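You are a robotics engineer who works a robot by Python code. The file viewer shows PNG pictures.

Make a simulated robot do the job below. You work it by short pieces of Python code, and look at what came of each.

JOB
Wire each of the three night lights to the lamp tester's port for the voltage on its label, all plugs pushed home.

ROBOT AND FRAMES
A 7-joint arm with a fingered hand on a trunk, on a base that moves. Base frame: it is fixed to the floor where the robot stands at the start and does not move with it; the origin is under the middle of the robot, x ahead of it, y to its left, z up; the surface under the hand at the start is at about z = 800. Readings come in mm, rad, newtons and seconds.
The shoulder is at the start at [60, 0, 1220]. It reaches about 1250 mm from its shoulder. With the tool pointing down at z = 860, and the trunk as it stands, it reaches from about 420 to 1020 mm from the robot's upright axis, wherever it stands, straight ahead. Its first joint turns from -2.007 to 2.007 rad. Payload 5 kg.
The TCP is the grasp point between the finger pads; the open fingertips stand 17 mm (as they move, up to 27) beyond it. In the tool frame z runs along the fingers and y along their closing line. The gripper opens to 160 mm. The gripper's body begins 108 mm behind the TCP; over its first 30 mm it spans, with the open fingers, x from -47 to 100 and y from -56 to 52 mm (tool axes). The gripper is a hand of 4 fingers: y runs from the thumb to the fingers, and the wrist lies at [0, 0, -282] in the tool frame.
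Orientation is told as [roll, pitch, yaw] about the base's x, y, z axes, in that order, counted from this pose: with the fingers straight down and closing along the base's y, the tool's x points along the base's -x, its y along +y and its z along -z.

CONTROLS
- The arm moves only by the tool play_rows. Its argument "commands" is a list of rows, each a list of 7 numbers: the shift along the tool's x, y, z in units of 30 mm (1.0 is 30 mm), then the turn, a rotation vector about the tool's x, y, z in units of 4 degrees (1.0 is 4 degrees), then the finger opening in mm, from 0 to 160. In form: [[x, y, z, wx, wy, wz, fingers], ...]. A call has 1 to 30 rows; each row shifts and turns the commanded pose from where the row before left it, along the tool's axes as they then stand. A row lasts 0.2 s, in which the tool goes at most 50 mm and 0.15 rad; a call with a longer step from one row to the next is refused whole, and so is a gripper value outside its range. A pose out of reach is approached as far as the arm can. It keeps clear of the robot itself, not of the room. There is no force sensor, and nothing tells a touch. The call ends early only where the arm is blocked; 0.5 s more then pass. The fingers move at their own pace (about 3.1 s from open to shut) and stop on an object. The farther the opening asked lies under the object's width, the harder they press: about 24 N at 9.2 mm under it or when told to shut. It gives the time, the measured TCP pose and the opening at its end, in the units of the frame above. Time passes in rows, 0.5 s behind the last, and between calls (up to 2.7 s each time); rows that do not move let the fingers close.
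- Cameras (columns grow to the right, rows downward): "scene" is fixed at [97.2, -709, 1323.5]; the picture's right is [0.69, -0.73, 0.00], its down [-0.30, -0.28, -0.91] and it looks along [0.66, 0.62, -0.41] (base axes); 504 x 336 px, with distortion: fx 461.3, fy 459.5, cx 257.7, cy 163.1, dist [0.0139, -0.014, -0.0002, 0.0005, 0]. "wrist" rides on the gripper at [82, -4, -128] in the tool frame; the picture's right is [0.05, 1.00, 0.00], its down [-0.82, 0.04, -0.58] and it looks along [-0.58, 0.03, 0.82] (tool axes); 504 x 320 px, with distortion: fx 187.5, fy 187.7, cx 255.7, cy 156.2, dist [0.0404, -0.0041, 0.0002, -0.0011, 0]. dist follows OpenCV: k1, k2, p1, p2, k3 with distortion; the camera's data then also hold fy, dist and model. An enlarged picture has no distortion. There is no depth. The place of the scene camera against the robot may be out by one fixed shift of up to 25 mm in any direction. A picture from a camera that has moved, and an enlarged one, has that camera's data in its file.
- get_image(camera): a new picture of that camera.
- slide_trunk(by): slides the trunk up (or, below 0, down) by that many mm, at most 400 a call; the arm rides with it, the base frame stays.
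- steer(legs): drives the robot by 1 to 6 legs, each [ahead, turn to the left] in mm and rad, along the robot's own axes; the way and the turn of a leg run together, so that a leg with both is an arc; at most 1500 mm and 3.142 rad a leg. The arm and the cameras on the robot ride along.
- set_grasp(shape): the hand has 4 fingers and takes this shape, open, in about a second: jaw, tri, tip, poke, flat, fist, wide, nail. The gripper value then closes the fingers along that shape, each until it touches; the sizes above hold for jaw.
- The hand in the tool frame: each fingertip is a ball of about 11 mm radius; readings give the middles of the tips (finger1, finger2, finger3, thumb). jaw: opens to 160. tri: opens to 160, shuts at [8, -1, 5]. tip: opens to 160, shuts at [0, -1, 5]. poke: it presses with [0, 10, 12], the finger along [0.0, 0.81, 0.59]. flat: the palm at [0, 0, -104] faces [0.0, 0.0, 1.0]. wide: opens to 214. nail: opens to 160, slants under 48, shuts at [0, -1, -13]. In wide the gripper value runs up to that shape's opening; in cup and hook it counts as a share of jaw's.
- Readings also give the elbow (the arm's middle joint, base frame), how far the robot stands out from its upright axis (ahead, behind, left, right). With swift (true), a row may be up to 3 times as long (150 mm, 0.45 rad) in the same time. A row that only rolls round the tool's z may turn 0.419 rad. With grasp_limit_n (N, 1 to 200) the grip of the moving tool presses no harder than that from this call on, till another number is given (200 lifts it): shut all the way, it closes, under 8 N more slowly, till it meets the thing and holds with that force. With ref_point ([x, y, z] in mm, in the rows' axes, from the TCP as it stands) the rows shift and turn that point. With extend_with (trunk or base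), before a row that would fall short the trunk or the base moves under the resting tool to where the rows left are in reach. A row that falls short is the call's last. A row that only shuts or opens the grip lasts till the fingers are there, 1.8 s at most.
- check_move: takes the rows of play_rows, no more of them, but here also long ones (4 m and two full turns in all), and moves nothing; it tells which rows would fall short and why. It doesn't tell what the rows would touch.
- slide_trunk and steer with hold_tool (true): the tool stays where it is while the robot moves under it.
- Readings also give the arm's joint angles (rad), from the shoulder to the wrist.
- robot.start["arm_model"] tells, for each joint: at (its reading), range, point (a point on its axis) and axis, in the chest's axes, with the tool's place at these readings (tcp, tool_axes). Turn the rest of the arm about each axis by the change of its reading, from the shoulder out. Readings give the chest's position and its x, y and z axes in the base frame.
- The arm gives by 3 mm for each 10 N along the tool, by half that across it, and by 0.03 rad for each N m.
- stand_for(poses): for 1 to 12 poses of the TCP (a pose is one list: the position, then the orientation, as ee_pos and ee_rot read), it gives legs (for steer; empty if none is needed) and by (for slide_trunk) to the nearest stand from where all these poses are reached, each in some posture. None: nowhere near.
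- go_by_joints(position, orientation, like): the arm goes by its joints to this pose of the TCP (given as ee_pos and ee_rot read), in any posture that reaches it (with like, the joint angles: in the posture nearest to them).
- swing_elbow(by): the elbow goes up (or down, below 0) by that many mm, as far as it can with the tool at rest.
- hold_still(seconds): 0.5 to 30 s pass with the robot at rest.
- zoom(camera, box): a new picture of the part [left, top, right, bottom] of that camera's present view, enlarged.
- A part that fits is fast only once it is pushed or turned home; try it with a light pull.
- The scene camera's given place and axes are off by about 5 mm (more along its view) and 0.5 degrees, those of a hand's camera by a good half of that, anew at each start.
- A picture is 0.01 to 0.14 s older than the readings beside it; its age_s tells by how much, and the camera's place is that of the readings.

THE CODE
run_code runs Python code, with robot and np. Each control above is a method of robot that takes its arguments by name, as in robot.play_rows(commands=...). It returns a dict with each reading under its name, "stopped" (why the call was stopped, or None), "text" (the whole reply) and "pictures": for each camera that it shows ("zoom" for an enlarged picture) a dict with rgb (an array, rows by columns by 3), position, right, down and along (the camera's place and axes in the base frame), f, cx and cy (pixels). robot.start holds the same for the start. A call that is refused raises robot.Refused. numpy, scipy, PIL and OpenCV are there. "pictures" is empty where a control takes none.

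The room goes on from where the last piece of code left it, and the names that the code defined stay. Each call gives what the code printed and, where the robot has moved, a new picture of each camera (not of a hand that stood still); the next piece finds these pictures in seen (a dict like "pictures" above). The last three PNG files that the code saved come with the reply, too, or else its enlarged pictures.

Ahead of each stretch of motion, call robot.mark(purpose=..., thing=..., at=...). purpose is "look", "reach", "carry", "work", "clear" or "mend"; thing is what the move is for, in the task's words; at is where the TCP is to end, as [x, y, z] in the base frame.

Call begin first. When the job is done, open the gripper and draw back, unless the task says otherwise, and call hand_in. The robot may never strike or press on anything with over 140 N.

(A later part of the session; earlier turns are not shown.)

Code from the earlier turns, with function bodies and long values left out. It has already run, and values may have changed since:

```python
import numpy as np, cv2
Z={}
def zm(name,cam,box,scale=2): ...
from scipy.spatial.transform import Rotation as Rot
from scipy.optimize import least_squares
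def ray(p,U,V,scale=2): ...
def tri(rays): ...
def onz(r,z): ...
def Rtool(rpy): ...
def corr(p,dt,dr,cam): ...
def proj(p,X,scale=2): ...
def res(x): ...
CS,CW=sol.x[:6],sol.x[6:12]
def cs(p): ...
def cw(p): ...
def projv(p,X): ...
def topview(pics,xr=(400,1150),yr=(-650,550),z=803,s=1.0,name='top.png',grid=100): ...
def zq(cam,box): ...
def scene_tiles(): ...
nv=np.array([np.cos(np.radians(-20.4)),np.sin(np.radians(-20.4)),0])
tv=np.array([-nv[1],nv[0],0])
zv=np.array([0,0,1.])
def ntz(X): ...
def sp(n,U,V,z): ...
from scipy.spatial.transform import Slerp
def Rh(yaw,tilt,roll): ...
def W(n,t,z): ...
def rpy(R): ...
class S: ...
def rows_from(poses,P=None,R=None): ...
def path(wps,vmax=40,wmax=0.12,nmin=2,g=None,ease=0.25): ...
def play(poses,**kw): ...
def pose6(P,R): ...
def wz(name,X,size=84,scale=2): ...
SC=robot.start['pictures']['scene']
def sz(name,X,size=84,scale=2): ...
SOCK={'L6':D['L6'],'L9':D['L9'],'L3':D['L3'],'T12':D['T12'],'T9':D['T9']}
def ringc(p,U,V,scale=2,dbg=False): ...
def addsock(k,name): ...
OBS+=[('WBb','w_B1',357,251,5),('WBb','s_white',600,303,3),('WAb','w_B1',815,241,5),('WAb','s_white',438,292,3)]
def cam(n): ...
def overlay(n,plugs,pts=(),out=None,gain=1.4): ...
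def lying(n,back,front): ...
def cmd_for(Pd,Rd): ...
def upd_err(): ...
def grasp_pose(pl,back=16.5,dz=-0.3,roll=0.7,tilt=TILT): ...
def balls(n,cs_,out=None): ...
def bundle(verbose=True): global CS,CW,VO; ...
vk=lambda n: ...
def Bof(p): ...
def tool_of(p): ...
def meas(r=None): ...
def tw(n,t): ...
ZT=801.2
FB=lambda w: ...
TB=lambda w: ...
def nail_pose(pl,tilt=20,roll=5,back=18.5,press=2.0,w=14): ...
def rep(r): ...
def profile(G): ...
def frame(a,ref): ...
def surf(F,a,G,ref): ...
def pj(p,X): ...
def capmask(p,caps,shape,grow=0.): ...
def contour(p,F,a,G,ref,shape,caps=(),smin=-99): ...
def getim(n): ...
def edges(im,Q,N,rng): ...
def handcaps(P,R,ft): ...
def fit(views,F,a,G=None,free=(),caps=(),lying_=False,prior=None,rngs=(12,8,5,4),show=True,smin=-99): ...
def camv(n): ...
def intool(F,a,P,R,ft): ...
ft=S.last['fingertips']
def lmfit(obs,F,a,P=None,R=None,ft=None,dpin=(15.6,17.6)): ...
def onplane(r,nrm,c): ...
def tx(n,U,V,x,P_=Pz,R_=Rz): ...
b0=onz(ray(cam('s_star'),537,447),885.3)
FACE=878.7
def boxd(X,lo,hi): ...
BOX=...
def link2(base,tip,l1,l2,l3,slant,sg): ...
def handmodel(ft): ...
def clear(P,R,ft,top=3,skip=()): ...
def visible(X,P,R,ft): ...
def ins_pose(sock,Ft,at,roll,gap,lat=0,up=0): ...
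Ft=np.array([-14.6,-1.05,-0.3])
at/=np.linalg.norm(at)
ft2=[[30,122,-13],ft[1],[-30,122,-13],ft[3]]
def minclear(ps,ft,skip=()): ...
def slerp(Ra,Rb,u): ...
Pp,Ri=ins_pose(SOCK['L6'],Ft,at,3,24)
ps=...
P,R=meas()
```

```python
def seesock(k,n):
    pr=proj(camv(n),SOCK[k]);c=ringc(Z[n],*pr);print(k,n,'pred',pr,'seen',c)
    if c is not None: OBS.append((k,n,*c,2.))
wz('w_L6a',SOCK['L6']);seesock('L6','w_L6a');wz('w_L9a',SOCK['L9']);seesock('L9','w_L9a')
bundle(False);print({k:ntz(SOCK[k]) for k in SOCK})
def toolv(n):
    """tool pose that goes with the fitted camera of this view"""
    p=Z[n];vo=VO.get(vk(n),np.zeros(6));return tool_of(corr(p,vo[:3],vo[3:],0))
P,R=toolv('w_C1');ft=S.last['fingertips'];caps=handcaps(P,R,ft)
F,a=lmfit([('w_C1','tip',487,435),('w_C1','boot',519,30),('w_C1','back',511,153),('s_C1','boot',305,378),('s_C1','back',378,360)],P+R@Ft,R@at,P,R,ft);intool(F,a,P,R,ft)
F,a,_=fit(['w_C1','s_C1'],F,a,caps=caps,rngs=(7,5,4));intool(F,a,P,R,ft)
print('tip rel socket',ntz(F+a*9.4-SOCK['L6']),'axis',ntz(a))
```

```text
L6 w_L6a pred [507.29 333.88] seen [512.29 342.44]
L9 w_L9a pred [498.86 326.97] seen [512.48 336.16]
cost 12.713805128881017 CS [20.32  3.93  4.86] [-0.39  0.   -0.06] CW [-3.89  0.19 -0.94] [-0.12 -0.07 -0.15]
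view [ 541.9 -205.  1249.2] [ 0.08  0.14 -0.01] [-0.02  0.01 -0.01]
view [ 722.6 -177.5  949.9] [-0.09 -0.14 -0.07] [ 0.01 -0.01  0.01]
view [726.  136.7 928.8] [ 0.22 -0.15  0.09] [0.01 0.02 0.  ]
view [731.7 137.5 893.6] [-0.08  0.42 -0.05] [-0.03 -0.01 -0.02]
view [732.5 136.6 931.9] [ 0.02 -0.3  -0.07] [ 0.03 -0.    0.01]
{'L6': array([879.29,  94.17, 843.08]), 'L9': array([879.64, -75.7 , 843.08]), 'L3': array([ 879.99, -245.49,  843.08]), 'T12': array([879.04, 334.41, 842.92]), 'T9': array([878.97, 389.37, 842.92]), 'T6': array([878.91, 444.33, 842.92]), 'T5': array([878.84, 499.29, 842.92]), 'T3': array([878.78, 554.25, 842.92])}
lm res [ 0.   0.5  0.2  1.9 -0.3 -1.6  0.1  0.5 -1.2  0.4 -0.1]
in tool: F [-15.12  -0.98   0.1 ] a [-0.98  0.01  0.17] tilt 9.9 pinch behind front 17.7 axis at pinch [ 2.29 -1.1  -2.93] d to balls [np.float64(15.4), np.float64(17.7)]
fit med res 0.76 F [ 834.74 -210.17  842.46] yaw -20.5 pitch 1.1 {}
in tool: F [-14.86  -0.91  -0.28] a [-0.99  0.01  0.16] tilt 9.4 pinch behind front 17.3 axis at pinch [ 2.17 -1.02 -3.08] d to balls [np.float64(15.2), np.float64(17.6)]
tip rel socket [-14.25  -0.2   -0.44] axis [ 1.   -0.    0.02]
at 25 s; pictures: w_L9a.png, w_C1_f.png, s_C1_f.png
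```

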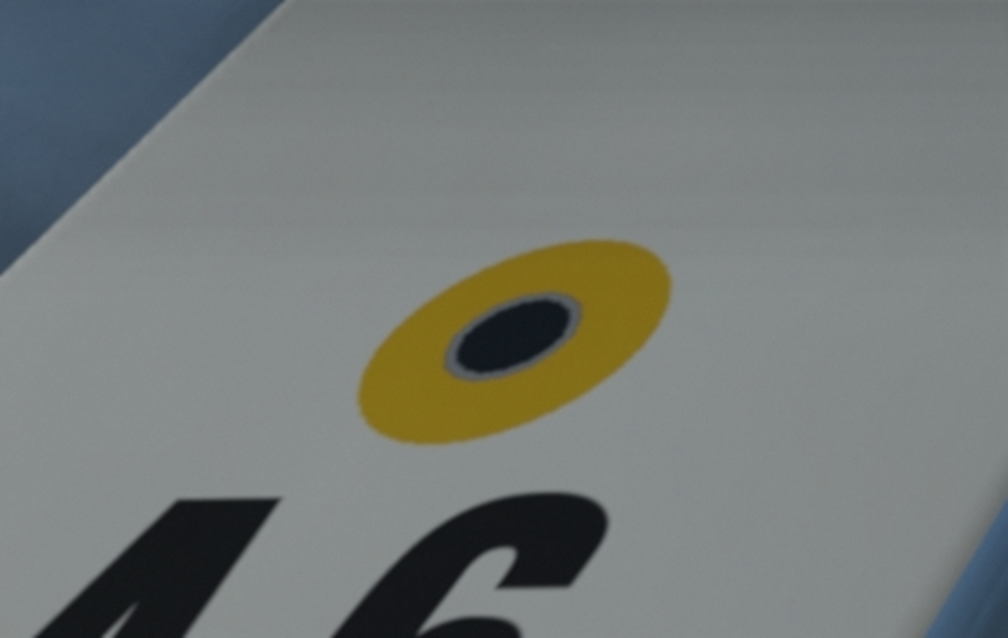

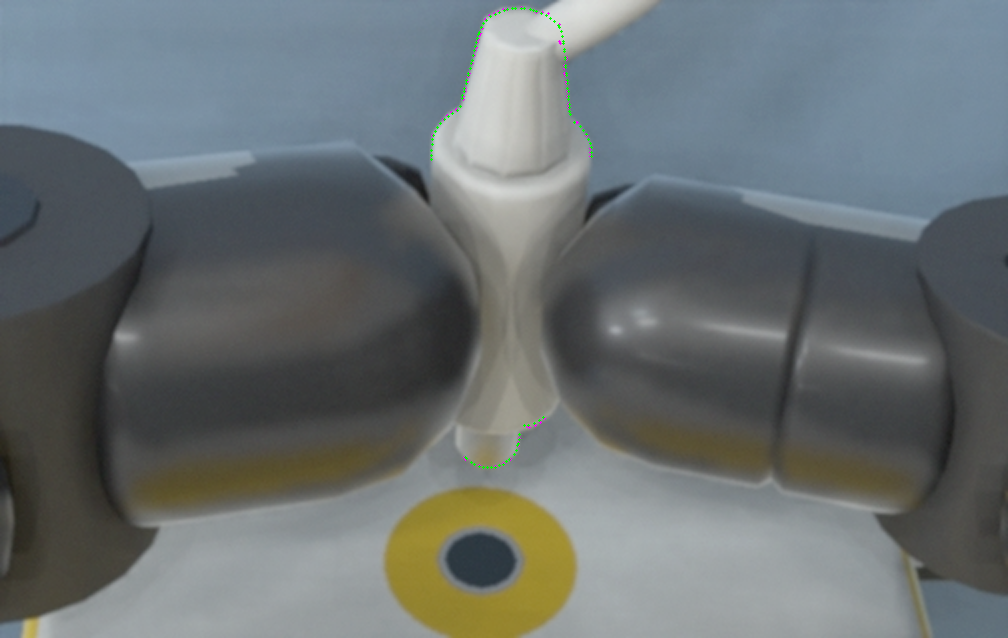

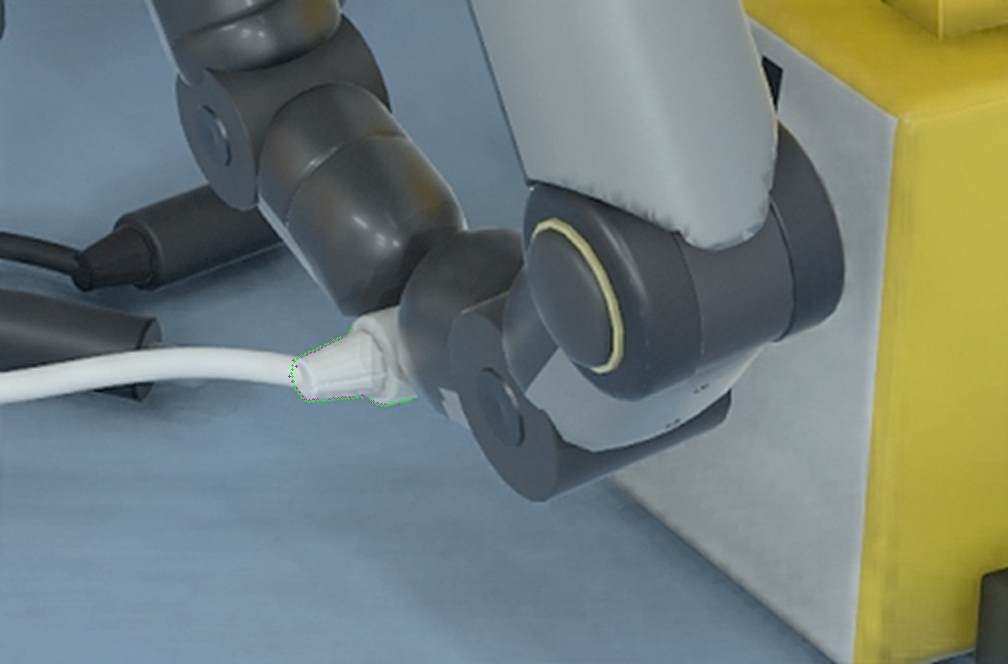

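```python
Ft,at=R.T@(F-P),R.T@a
def lin(dP,steps,g=None,R=None):
    c=np.cumsum(steps)/np.sum(steps);R=S.R if R is None else R
    return [(S.P+np.array(dP)*u,slerp(S.R,R,min(u,1)),S.g if g is None else g) for u in c]
def look(tag,k,fitit=True,views=('w','s')):
    global F,a,P,R,ft,Fn,an
    P,R=meas();wz('w_'+tag,P+R@np.array([-4,0,-6]),size=100);sz('s_'+tag,P,size=60)
    ft=S.last['fingertips'];P,R=toolv('w_'+tag)
    if fitit:
        F,a,_=fit([v+'_'+tag for v in views],P+R@Ft,R@at,caps=handcaps(P,R,ft),rngs=(12,8,5,4));Fn,an=intool(F,a,P,R,ft)
        print('front face rel socket',ntz(F-SOCK[k]),'tip',ntz(F+a*9.4-SOCK[k]),'axis',np.round(ntz(a),3))
robot.mark(purpose='work',thing='white plug into the 6V lamp',at=[float(v) for v in S.P+nv*24])
r=play(lin(W(19.5,0.2,0.4),[4,5,4,2.5,2,1.5]))
look('C2','L6')
```

```text
t 26.9 pos [ 838.41 -208.1   839.76] err [-0.74  2.25 -0.68] (tool [1.61 1.8  0.49] ) roterr [ 0.16 -0.   -0.04] w 3.5
 tips tool [  0.3  11.4 -11.7] [  0.4 -16.4 -14.8] world [ 839.98 -197.19  851.82] [ 829.43 -223.05  853.32] spare [29.6 93.3  4.5] [-29.3  94.8   4.4] z 835.1 845.9
 q [0.393, 1.002, 0.176, 1.499, -0.23, 0.475, -1.314] elbow [474.2, -163.8, 1454.5]
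fit med res 1.1 F [ 851.64 -214.5   840.9 ] yaw -20.3 pitch -1.0 {}
in tool: F [-14.63  -1.21   1.46] a [-0.98  0.01  0.2 ] tilt 11.4 pinch behind front 17.6 axis at pinch [ 2.62 -1.35 -2.02] d to balls [np.float64(16.2), np.float64(19.9)]
front face rel socket [-6.29  1.65 -2.18] tip [ 3.11  1.66 -2.34] axis [ 1.    0.   -0.02]
at 27 s; pictures: scene, wrist, s_C2.png, w_C2_f.png, s_C2_f.png
```

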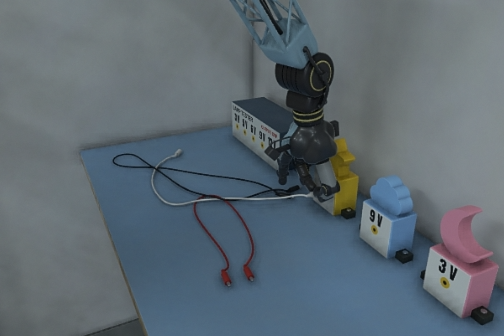

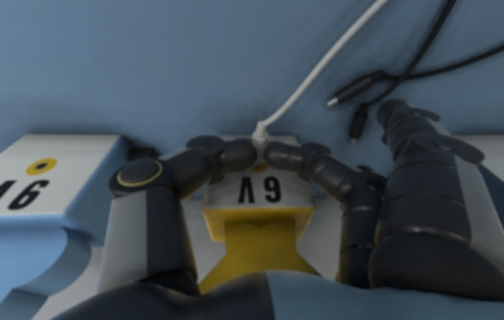

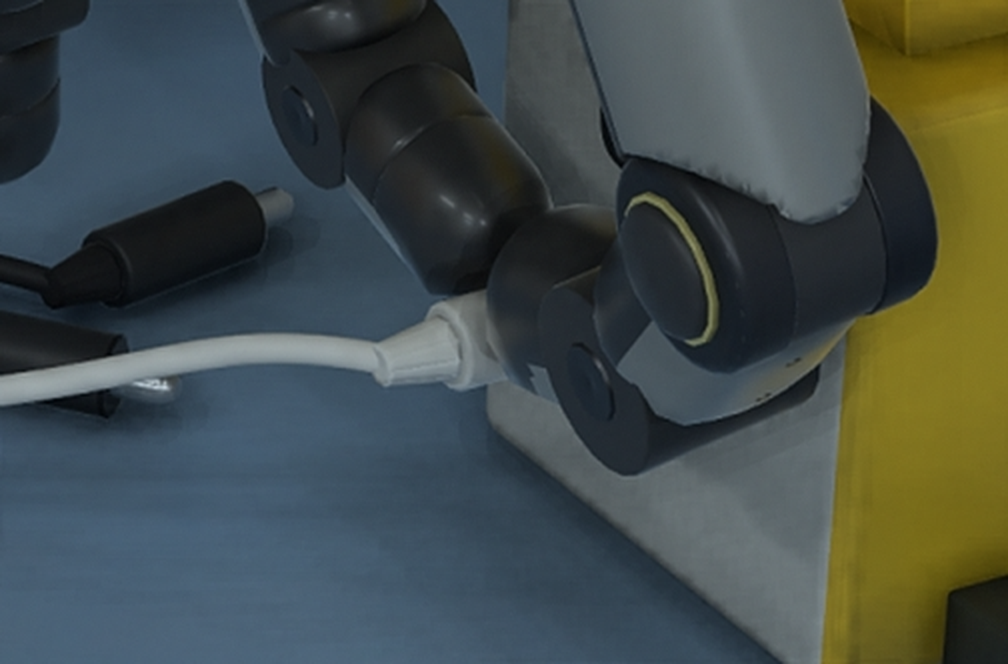

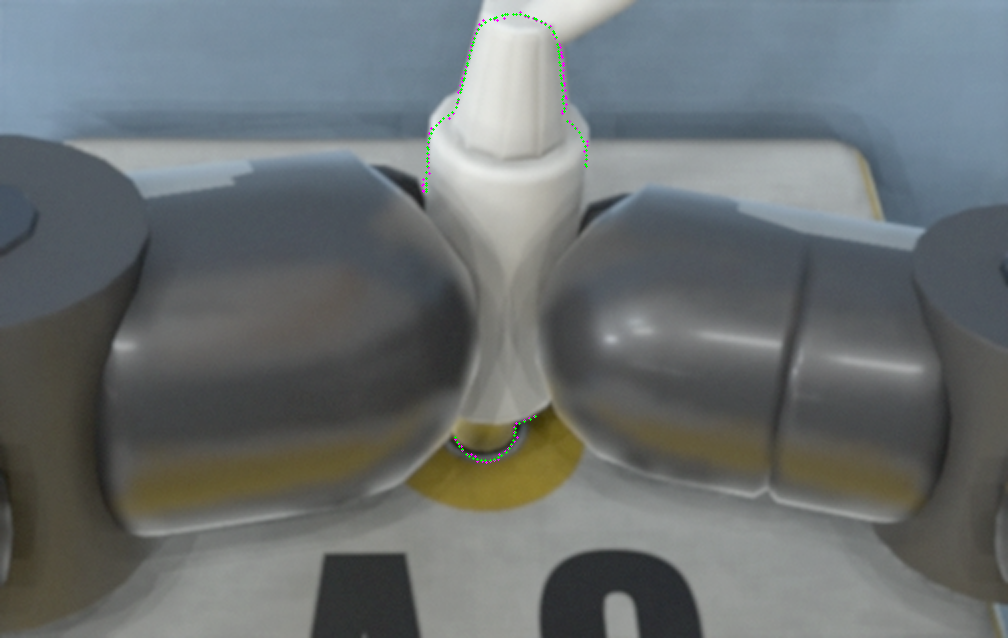

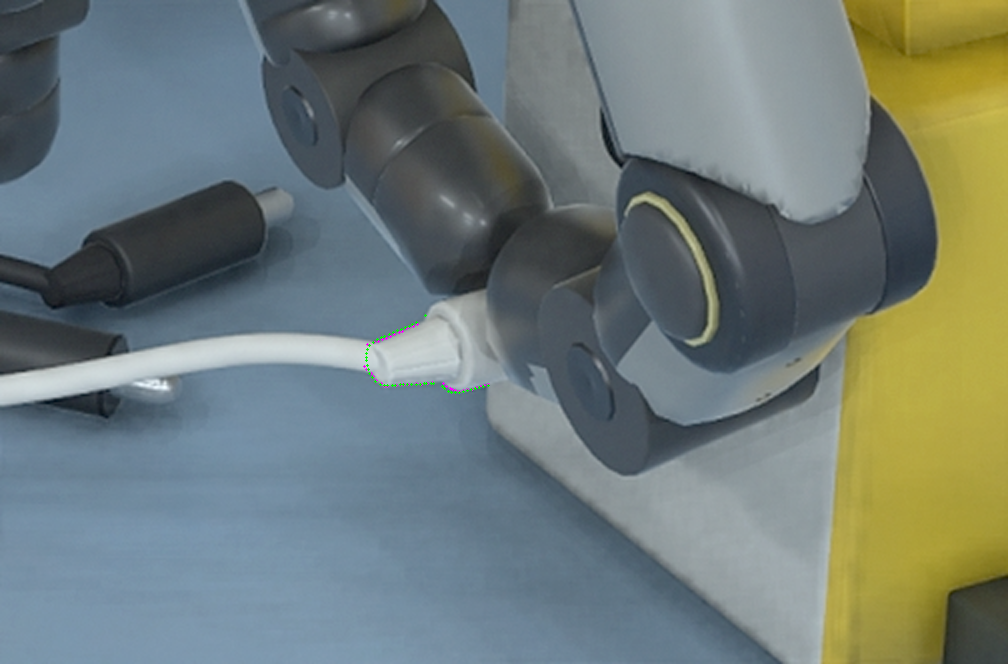

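```python
wz('w_C2',P+R@np.array([2,0,-6]),size=110);wz('w_C2z',SOCK['L6'],size=42)
wz('w_L9b',SOCK['L9']);pr=proj(camv('w_L9b'),SOCK['L9']);print(pr,ringc(Z['w_L9b'],*pr))
overlay('w_C2',[(P+R@Ft,R@at)],[SOCK['L6']]);overlay('s_C2',[(P+R@Ft,R@at)],[SOCK['L6']]);overlay('w_C2z',[],[SOCK['L6']])
```

```text
[471.99 322.15] [487.83 299.41]
at 27 s; pictures: w_C2_o.png, s_C2_o.png, w_C2z_o.png
```

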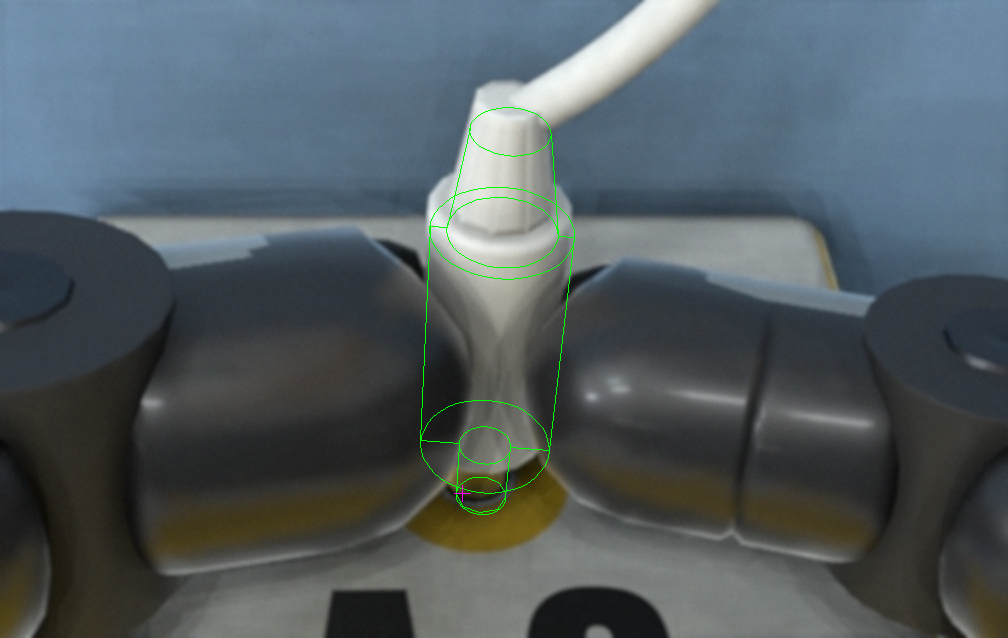

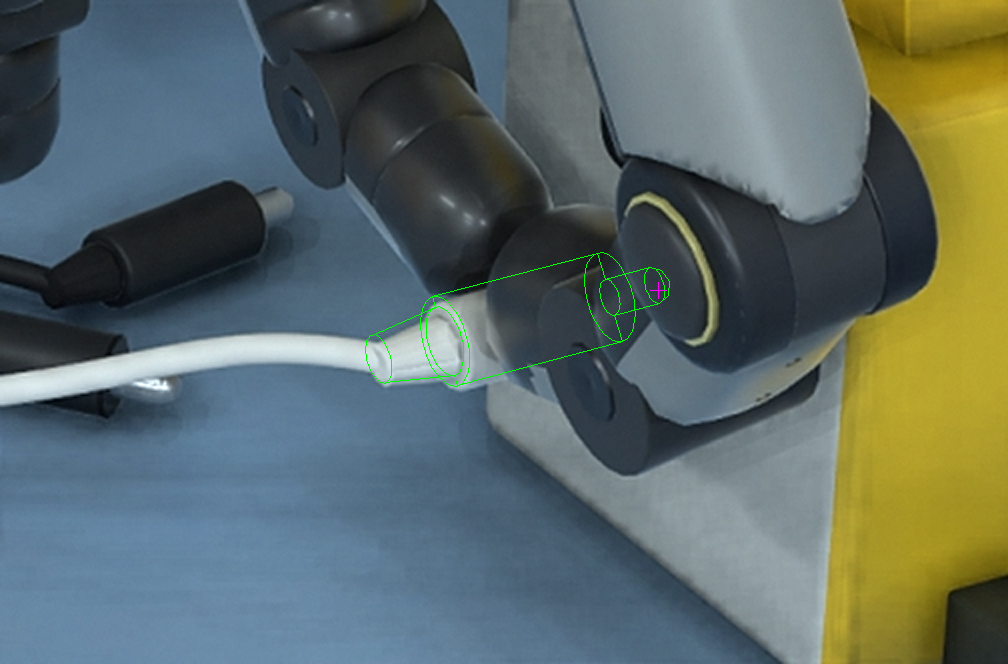

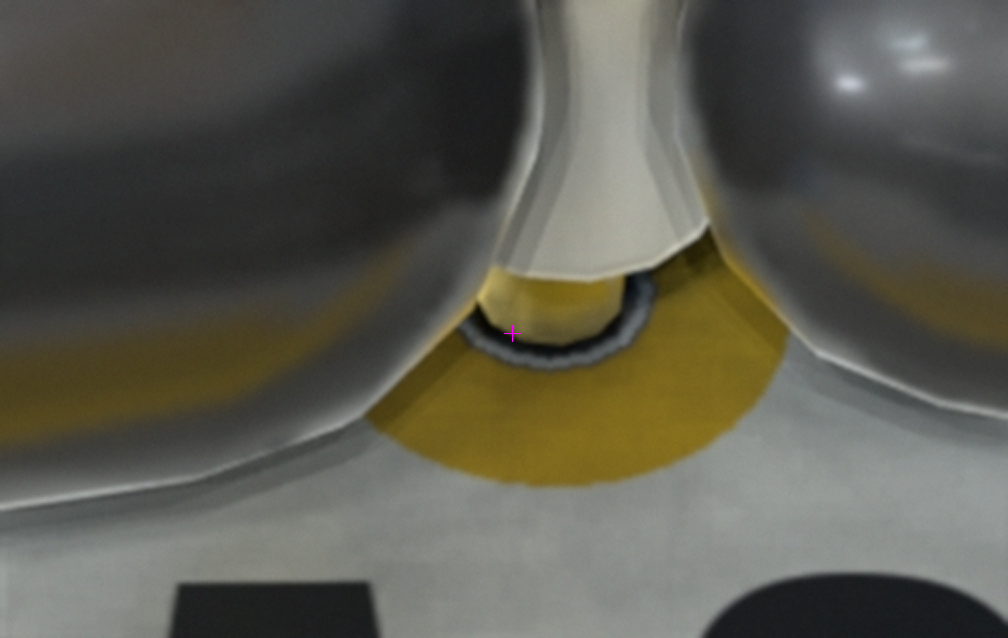

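```python
def fixview(obs,verbose=True):
    """shift of the present wrist view from seen socket centres [(socket,picture,U,V)]"""
    key=vk(obs[0][1])
    def res(x):
        c=CW+x;r=[]
        for k,n,U,V in obs: r+=list((proj(corr(Z[n],c[:3],c[3:],0),SOCK[k])-[U,V])/2.)
        return np.r_[r,x/np.array([1.2,1.2,1.2,.0015,.0015,.0015])]
    s=least_squares(res,np.zeros(6),x_scale='jac');VO[key]=s.x
    if verbose: print('view shift',s.x[:3],np.degrees(s.x[3:]),'true-cmd (ntz)',ntz(toolv(obs[0][1])[0]-S.P))
fixview([('L9','w_L9b',487.83,299.41),('L6','w_C2z',553,294)])
P,R=toolv('w_C2');caps=handcaps(P,R,ft)
F,a=lmfit([('w_C2','boot',506,101),('w_C2','back',500,211),('s_C2','boot',382,363),('s_C2','back',455,347)],P+R@Ft,R@at,P,R,ft);intool(F,a,P,R,ft)
F,a,_=fit(['w_C2','s_C2'],F,a,caps=caps,rngs=(6,5,4));intool(F,a,P,R,ft)
print('front face rel socket',ntz(F-SOCK['L6']),'tip',ntz(F+a*9.4-SOCK['L6']),'axis',np.round(ntz(a),3))
```

```text
view shift [-1.45  1.43  0.44] [-0.02 -0.01 -0.01] true-cmd (ntz) [-0.06  0.39  0.  ]
lm res [ 0.3  0.8 -0.8  0.6 -0.3  1.5 -1.8 -0.6  1.3]
in tool: F [-13.29  -1.41  -1.3 ] a [-0.99  0.    0.12] tilt 6.9 pinch behind front 15.0 axis at pinch [ 1.59 -1.47 -3.1 ] d to balls [np.float64(15.5), np.float64(19.0)]
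fit med res 0.72 F [ 850.43 -216.02  843.33] yaw -21.3 pitch 2.3 {}
in tool: F [-12.97  -1.51  -0.64] a [-0.99 -0.01  0.14] tilt 8.1 pinch behind front 15.0 axis at pinch [ 1.85 -1.44 -2.76] d to balls [np.float64(15.7), np.float64(19.3)]
front face rel socket [-6.9  -0.2   0.25] tip [ 2.5  -0.35  0.62] axis [ 1.   -0.01  0.04]
at 27 s; pictures: w_C2_f.png, s_C2_f.png
```

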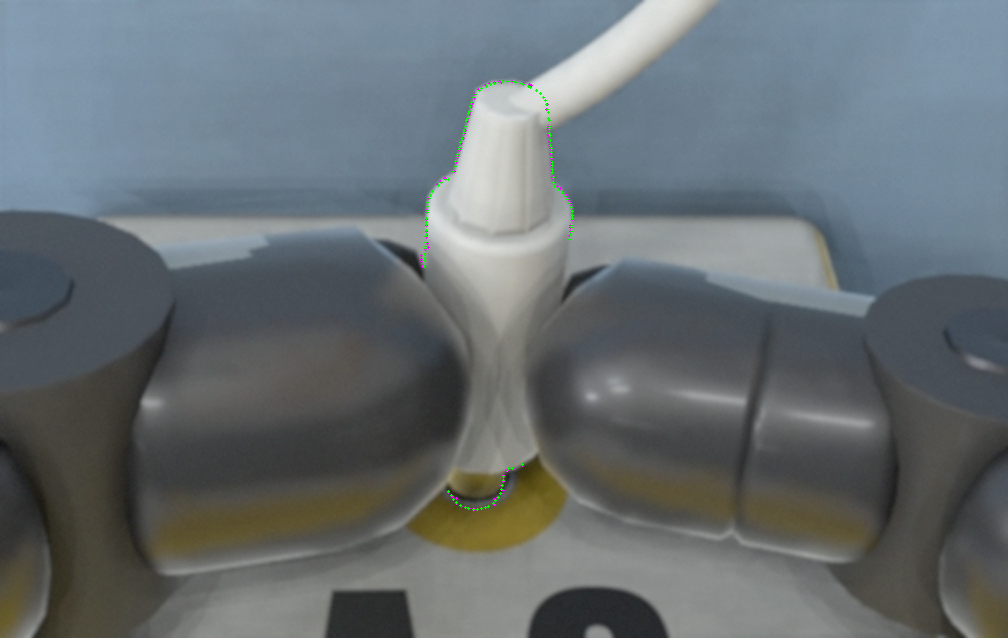

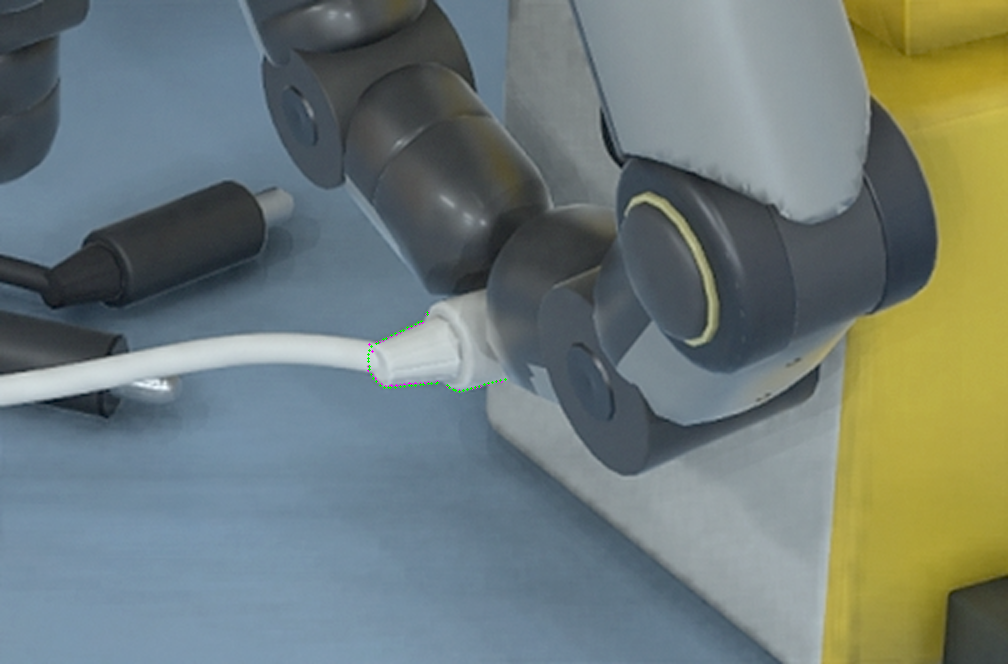

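```python
Ft,at=R.T@(F-P),R.T@a
def look(tag,k,others=(),fitit=True,views=('w','s'),upd=True):
    global F,a,P,R,ft,Ft,at
    P,R=meas();ft=S.last['fingertips'];obs=[]
    for o in others:
        n='w_'+tag+o;p=robot.get_image(camera='wrist')['pictures']['wrist'];u,v=proj(cw(p),SOCK[o],1)
        if not(5<u<499 and 5<v<315): continue
        wz(n,SOCK[o]);c=ringc(Z[n],*proj(camv(n),SOCK[o]))
        if c is not None: obs.append((o,n,*c))
    wz('w_'+tag,P+R@np.array([2,0,-6]),size=110);sz('s_'+tag,P,size=60)
    print('sockets seen',[o[0] for o in obs])
    if obs: fixview(obs)
    P,R=toolv('w_'+tag)
    if fitit:
        F,a,_=fit([v+'_'+tag for v in views],P+R@Ft,R@at,caps=handcaps(P,R,ft),rngs=(12,8,5,4));Fn,an=intool(F,a,P,R,ft)
        if upd: Ft,at=Fn,an
        if k: print('front face rel socket',ntz(F-SOCK[k]),'tip',ntz(F+a*9.4-SOCK[k]),'axis',np.round(ntz(a),3))
r=play(lin(W(4,0,-0.2),[1.5,1.5,1]))
look('C3','L6',('L9','T12'),fitit=False)
overlay('w_C3',[(P+R@Ft,R@at)],[SOCK['L6']]);overlay('s_C3',[(P+R@Ft,R@at)],[SOCK['L6']]);wz('w_C3z',SOCK['L6'],size=42);
```

```text
t 27.6 pos [ 839.38 -210.16  839.62] err [-3.52  1.58 -0.61] (tool [ 3.9   0.18 -0.08] ) roterr [ 0.14  0.14 -0.18] w 2.9
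 tips tool [  0.3  11.4 -11.7] [ -0.1 -16.3 -13.2] world [ 841.01 -199.25  851.68] [ 831.19 -225.2   851.73] spare [29.6 93.3  4.5] [-29.3  94.8   4.4] z 834.9 845.6
 q [0.393, 1.005, 0.176, 1.491, -0.23, 0.478, -1.314] elbow [474.9, -165.1, 1453.0]
sockets seen ['L9']
view shift [0.85 1.25 0.88] [-0.02  0.02 -0.02] true-cmd (ntz) [-2.36  1.21 -0.26]
at 28 s; pictures: scene, wrist, w_C3_o.png, s_C3_o.png, w_C3z.png
```

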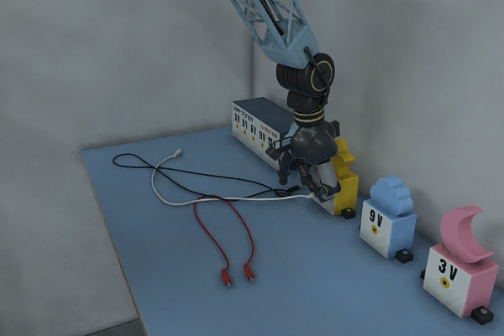

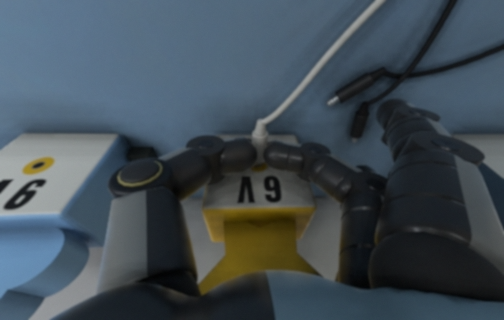

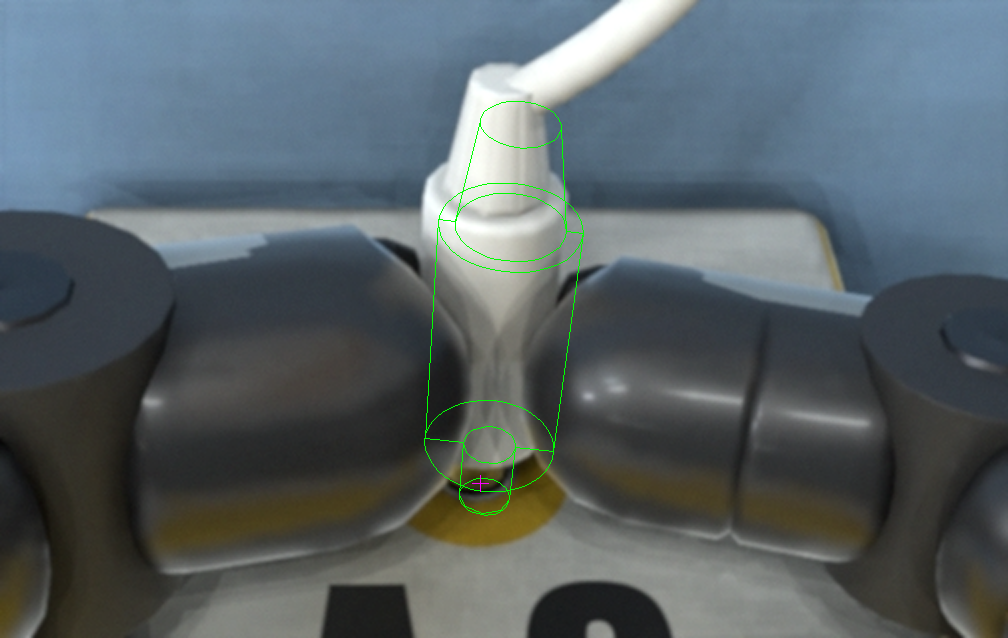

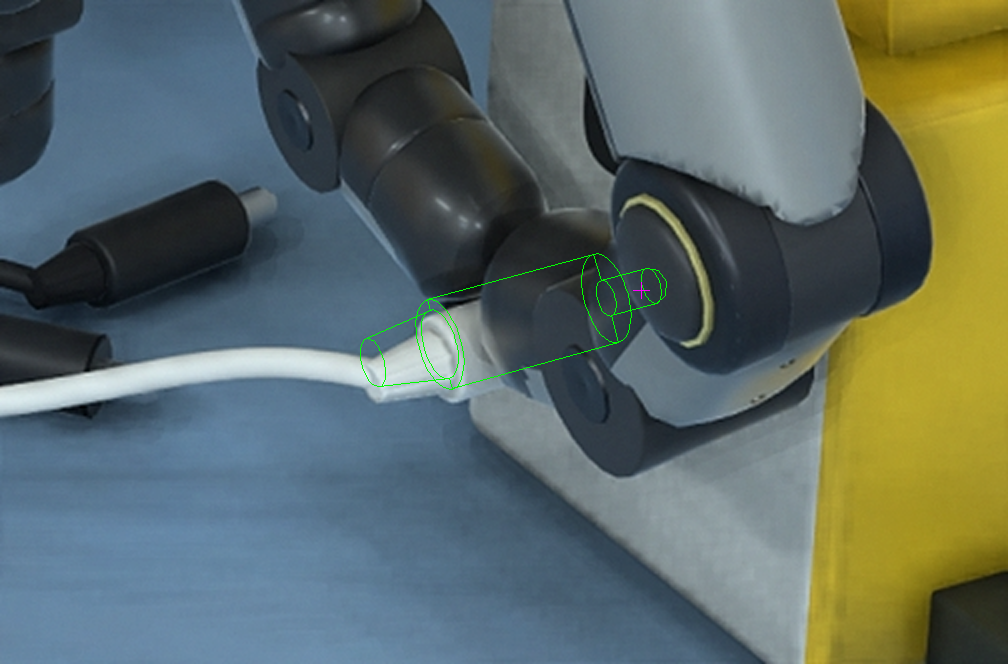

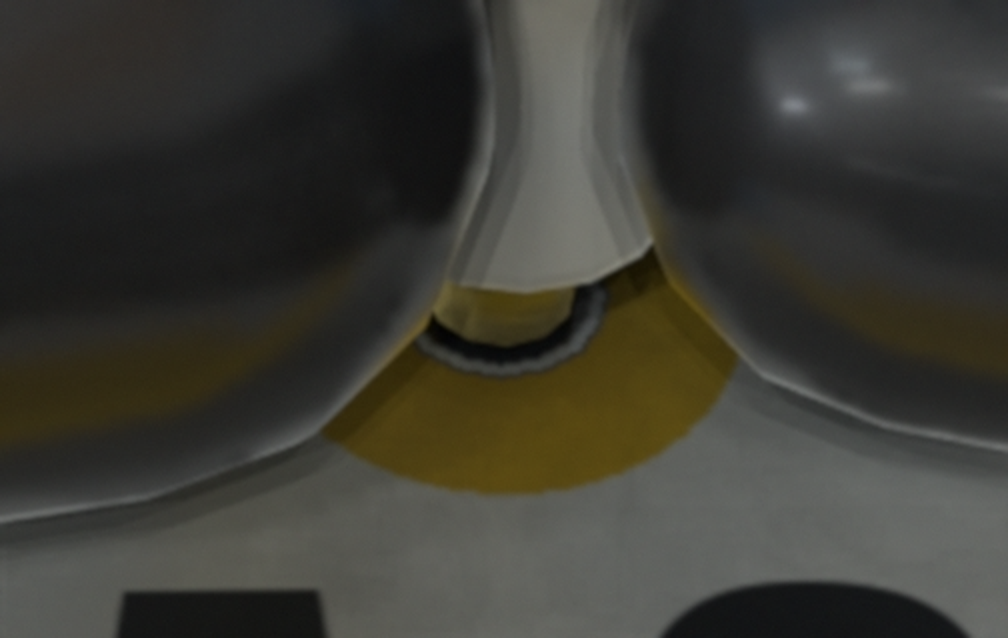

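```python
print(r['text']);print(r['stopped'],r.keys())
```

```text
time_s: 27.6
ee_pos: [841.1, -210.8, 838.3]
ee_rot: [0.057, -0.181, -0.376]
gripper_width: 2.9
shape: nail
fingertips: [[29.6, 93.3, 4.5], [0.3, 11.4, -11.7], [-29.3, 94.8, 4.4], [-0.1, -16.3, -13.2]]
joint angles: [0.393, 1.005, 0.176, 1.491, -0.23, 0.478, -1.314]
elbow: [474.9, -165.1, 1453.0]
joints allow a turn about the tool's z of: [5.236, -2.269]
trunk travel left (down, up): [-575.0, 415.0]
robot x, y, heading: [-2.2, 0.6, -0.0]
stands out: [919.0, 310.0, 350.0, 350.0]
chest position: [-0.8, -0.1, 1221.0]
chest axes: [[1.0, 0.0001, 0.0001], [-0.0001, 1.0, 0.0], [-0.0001, 0.0, 1.0]]
None dict_keys(['stopped', 'text', 'time_s', 'ee_pos', 'ee_rot', 'gripper_width', 'shape', 'fingertips', 'joint angles', 'elbow', "joints allow a turn about the tool's z of", 'trunk travel left (down, up)', 'robot x, y, heading', 'stands out', 'chest position', 'chest axes', 'pictures'])
at 28 s; pictures: none, as the robot has not moved
```

```python
import re,json
def probe(n=8):
    out=[]
    for i in range(n):
        d=np.ones(3)*((i+.5)/n-.5)
        t=robot.check_move(commands=[[float(v) for v in np.r_[S.R.T@d/30,0,0,0,S.g]]])['text']
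        out.append(np.array(json.loads(re.search(r'\[\[.*\]\]',t).group(0))))
    return np.mean(out,0)
tp=probe();print(tp)
ftn=np.array(S.last['fingertips']);est=tp-ftn@S.R.T;print(est,'mean',est.mean(0),'minus my cmd',ntz(est.mean(0)-S.P))
```

```text
[[ 850.5  -113.5   834.38]
 [ 845.88 -200.5   852.12]
 [ 905.62 -133.88  846.25]
 [ 835.88 -226.62  851.62]]
[[ 843.68 -211.13  839.28]
 [ 844.31 -211.44  840.09]
 [ 844.34 -211.81  840.3 ]
 [ 844.05 -211.59  839.5 ]] mean [ 844.09 -211.49  839.79] minus my cmd [ 1.04  0.65 -0.44]
at 28 s; pictures: scene, wrist
```

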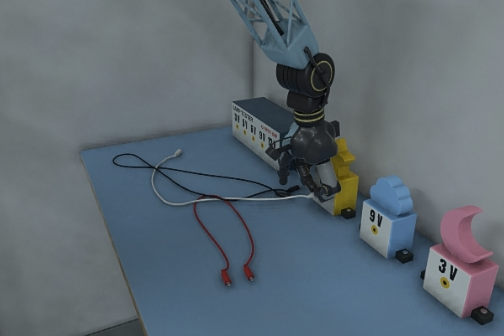

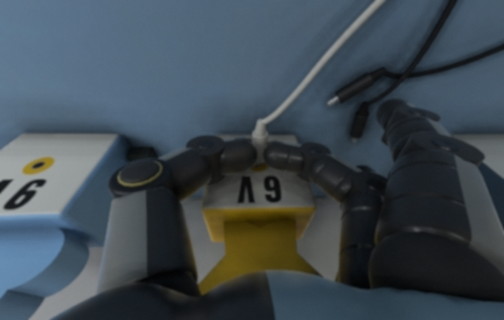

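```python
print(meas()[0],S.P)
look('C4','L6',('L9',),fitit=False)
F,a=lmfit([('w_C4','boot',500,85),('w_C4','back',494,195),('s_C4','boot',376,381),('s_C4','back',446,357)],P+R@Ft,R@at,P,R,ft);intool(F,a,P,R,ft)
F,a,_=fit(['w_C4','s_C4'],F,a,caps=handcaps(P,R,ft),rngs=(6,5,4));intool(F,a,P,R,ft)
print('front face rel socket',ntz(F-SOCK['L6']),'tip',ntz(F+a*9.4-SOCK['L6']),'axis',np.round(ntz(a),3))
print(clear(P,R,ft,5))
sz('s_C4b',P+zv*70+nv*20,size=100);
```

```text
[ 839.38 -210.16  839.62] [ 842.9  -211.74  840.23]
sockets seen ['L9']
view shift [0.84 1.25 0.87] [-0.02  0.02 -0.02] true-cmd (ntz) [-2.36  1.21 -0.25]
lm res [-0.  -0.1 -0.5  1.5 -0.7  0.8 -1.2 -0.1  1.6]
in tool: F [-13.24  -1.66  -1.26] a [-1.    0.01  0.05] tilt 2.7 pinch behind front 13.9 axis at pinch [ 0.6  -1.81 -1.91] d to balls [np.float64(16.4), np.float64(18.4)]
fit med res 0.61 F [ 852.2  -216.15  843.19] yaw -21.6 pitch 7.9 {}
in tool: F [-13.02  -1.8   -0.99] a [-1.   -0.    0.04] tilt 2.4 pinch behind front 13.6 axis at pinch [ 0.55 -1.76 -1.56] d to balls [np.float64(16.6), np.float64(18.6)]
front face rel socket [-5.2   0.29  0.11] tip [4.11 0.1  1.4 ] axis [ 0.99 -0.02  0.14]
[(6.0, 'thumb', 'L6'), (7.0, 'finger', 'L6'), (7.8, 'palm', 'L6top'), (8.2, 'front', 'L6fig'), (12.1, 'front', 'L6top')]
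at 28 s; pictures: w_C4_f.png, s_C4_f.png, s_C4b.png
```

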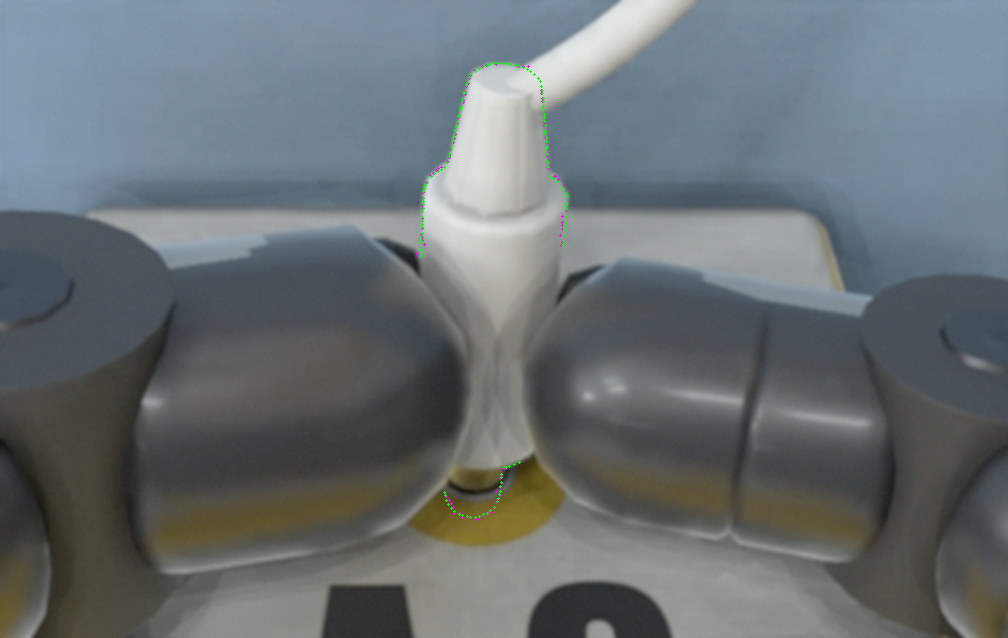

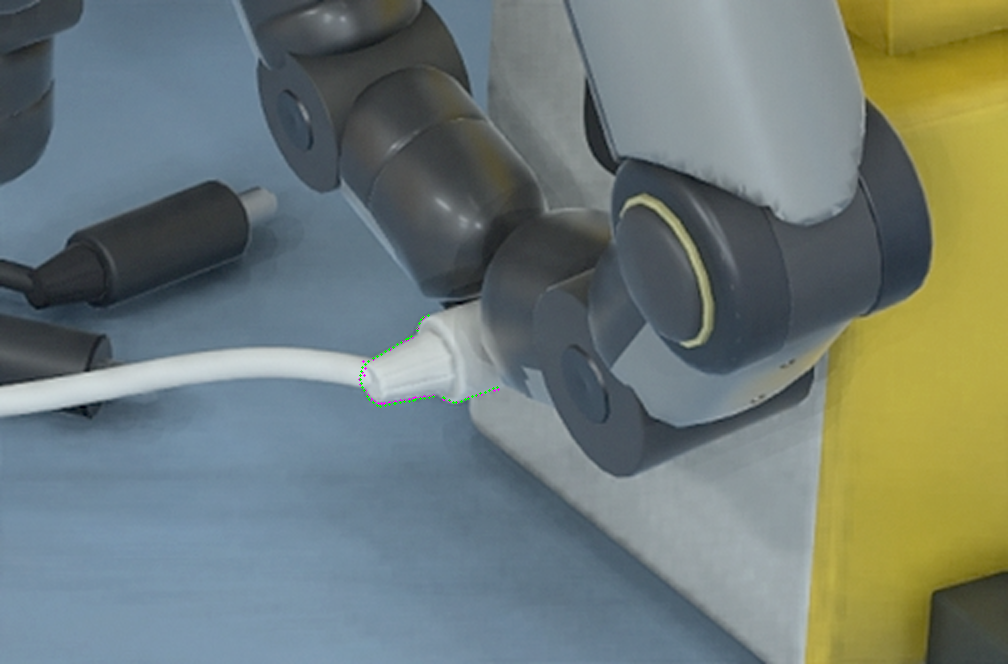

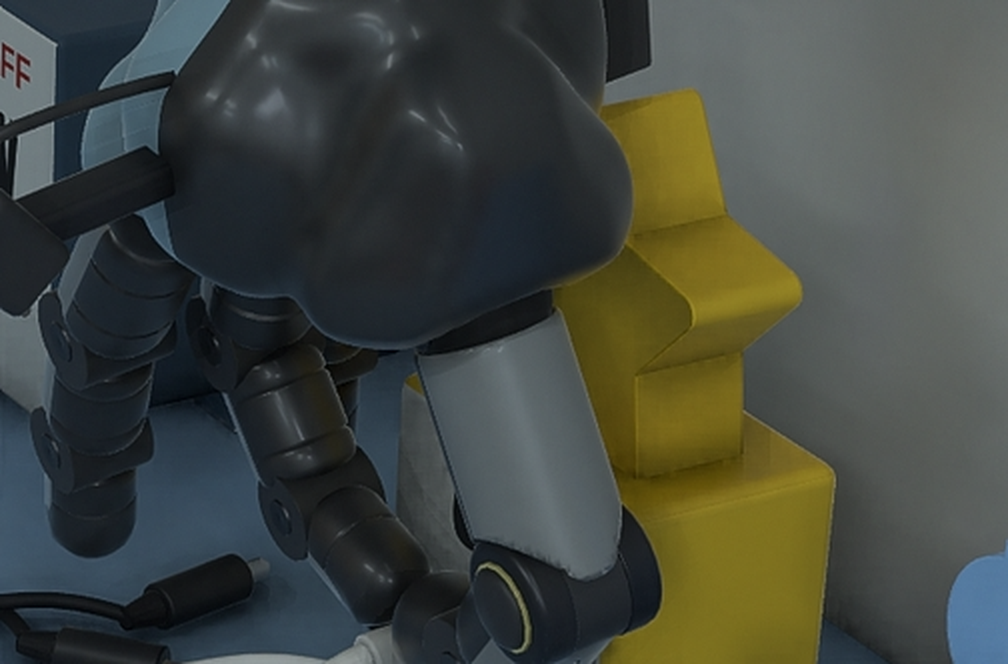

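```python
robot.mark(purpose='mend',thing='white plug in the 6V lamp: grip farther back',at=[float(v) for v in S.P-nv*20])
ps=lin(W(-3.4,-0.3,1.2),[1,1])
r=play(ps+[ps[-1]]*3,grasp_limit_n=3)
look('C5','L6',('L9',))
```

```text
t 28.8 pos [ 840.29 -209.5   840.76] err [ 0.68  1.33 -0.67] (tool [-0.03  1.45  0.77] ) roterr [ 0.07  0.02 -0.01] w 3.3
 tips tool [  0.3  11.4 -11.7] [  0.4 -14.6 -14.3] world [ 841.86 -198.57  852.81] [ 832.06 -222.77  853.96] spare [ 29.7 107.2  -1.3] [-30.3 107.4  -2.2] z 842.4 854.1
 q [0.393, 1.002, 0.178, 1.494, -0.232, 0.476, -1.316] elbow [473.2, -162.3, 1455.9]
sockets seen ['L9']
view shift [-0.04  1.41 -0.1 ] [-0.02 -0.   -0.02] true-cmd (ntz) [1.12 1.42 0.44]
fit med res 0.58 F [ 851.97 -216.24  843.32] yaw -22.0 pitch 2.9 {}
in tool: F [-12.45  -2.01   0.72] a [-0.99 -0.02  0.13] tilt 7.5 pinch behind front 14.5 axis at pinch [ 1.91 -1.76 -1.17] d to balls [np.float64(16.9), np.float64(18.4)]
front face rel socket [-5.38  0.13  0.24] tip [ 4.01 -0.13  0.71] axis [ 1.   -0.03  0.05]
at 29 s; pictures: scene, wrist, s_C5.png, w_C5_f.png, s_C5_f.png
```

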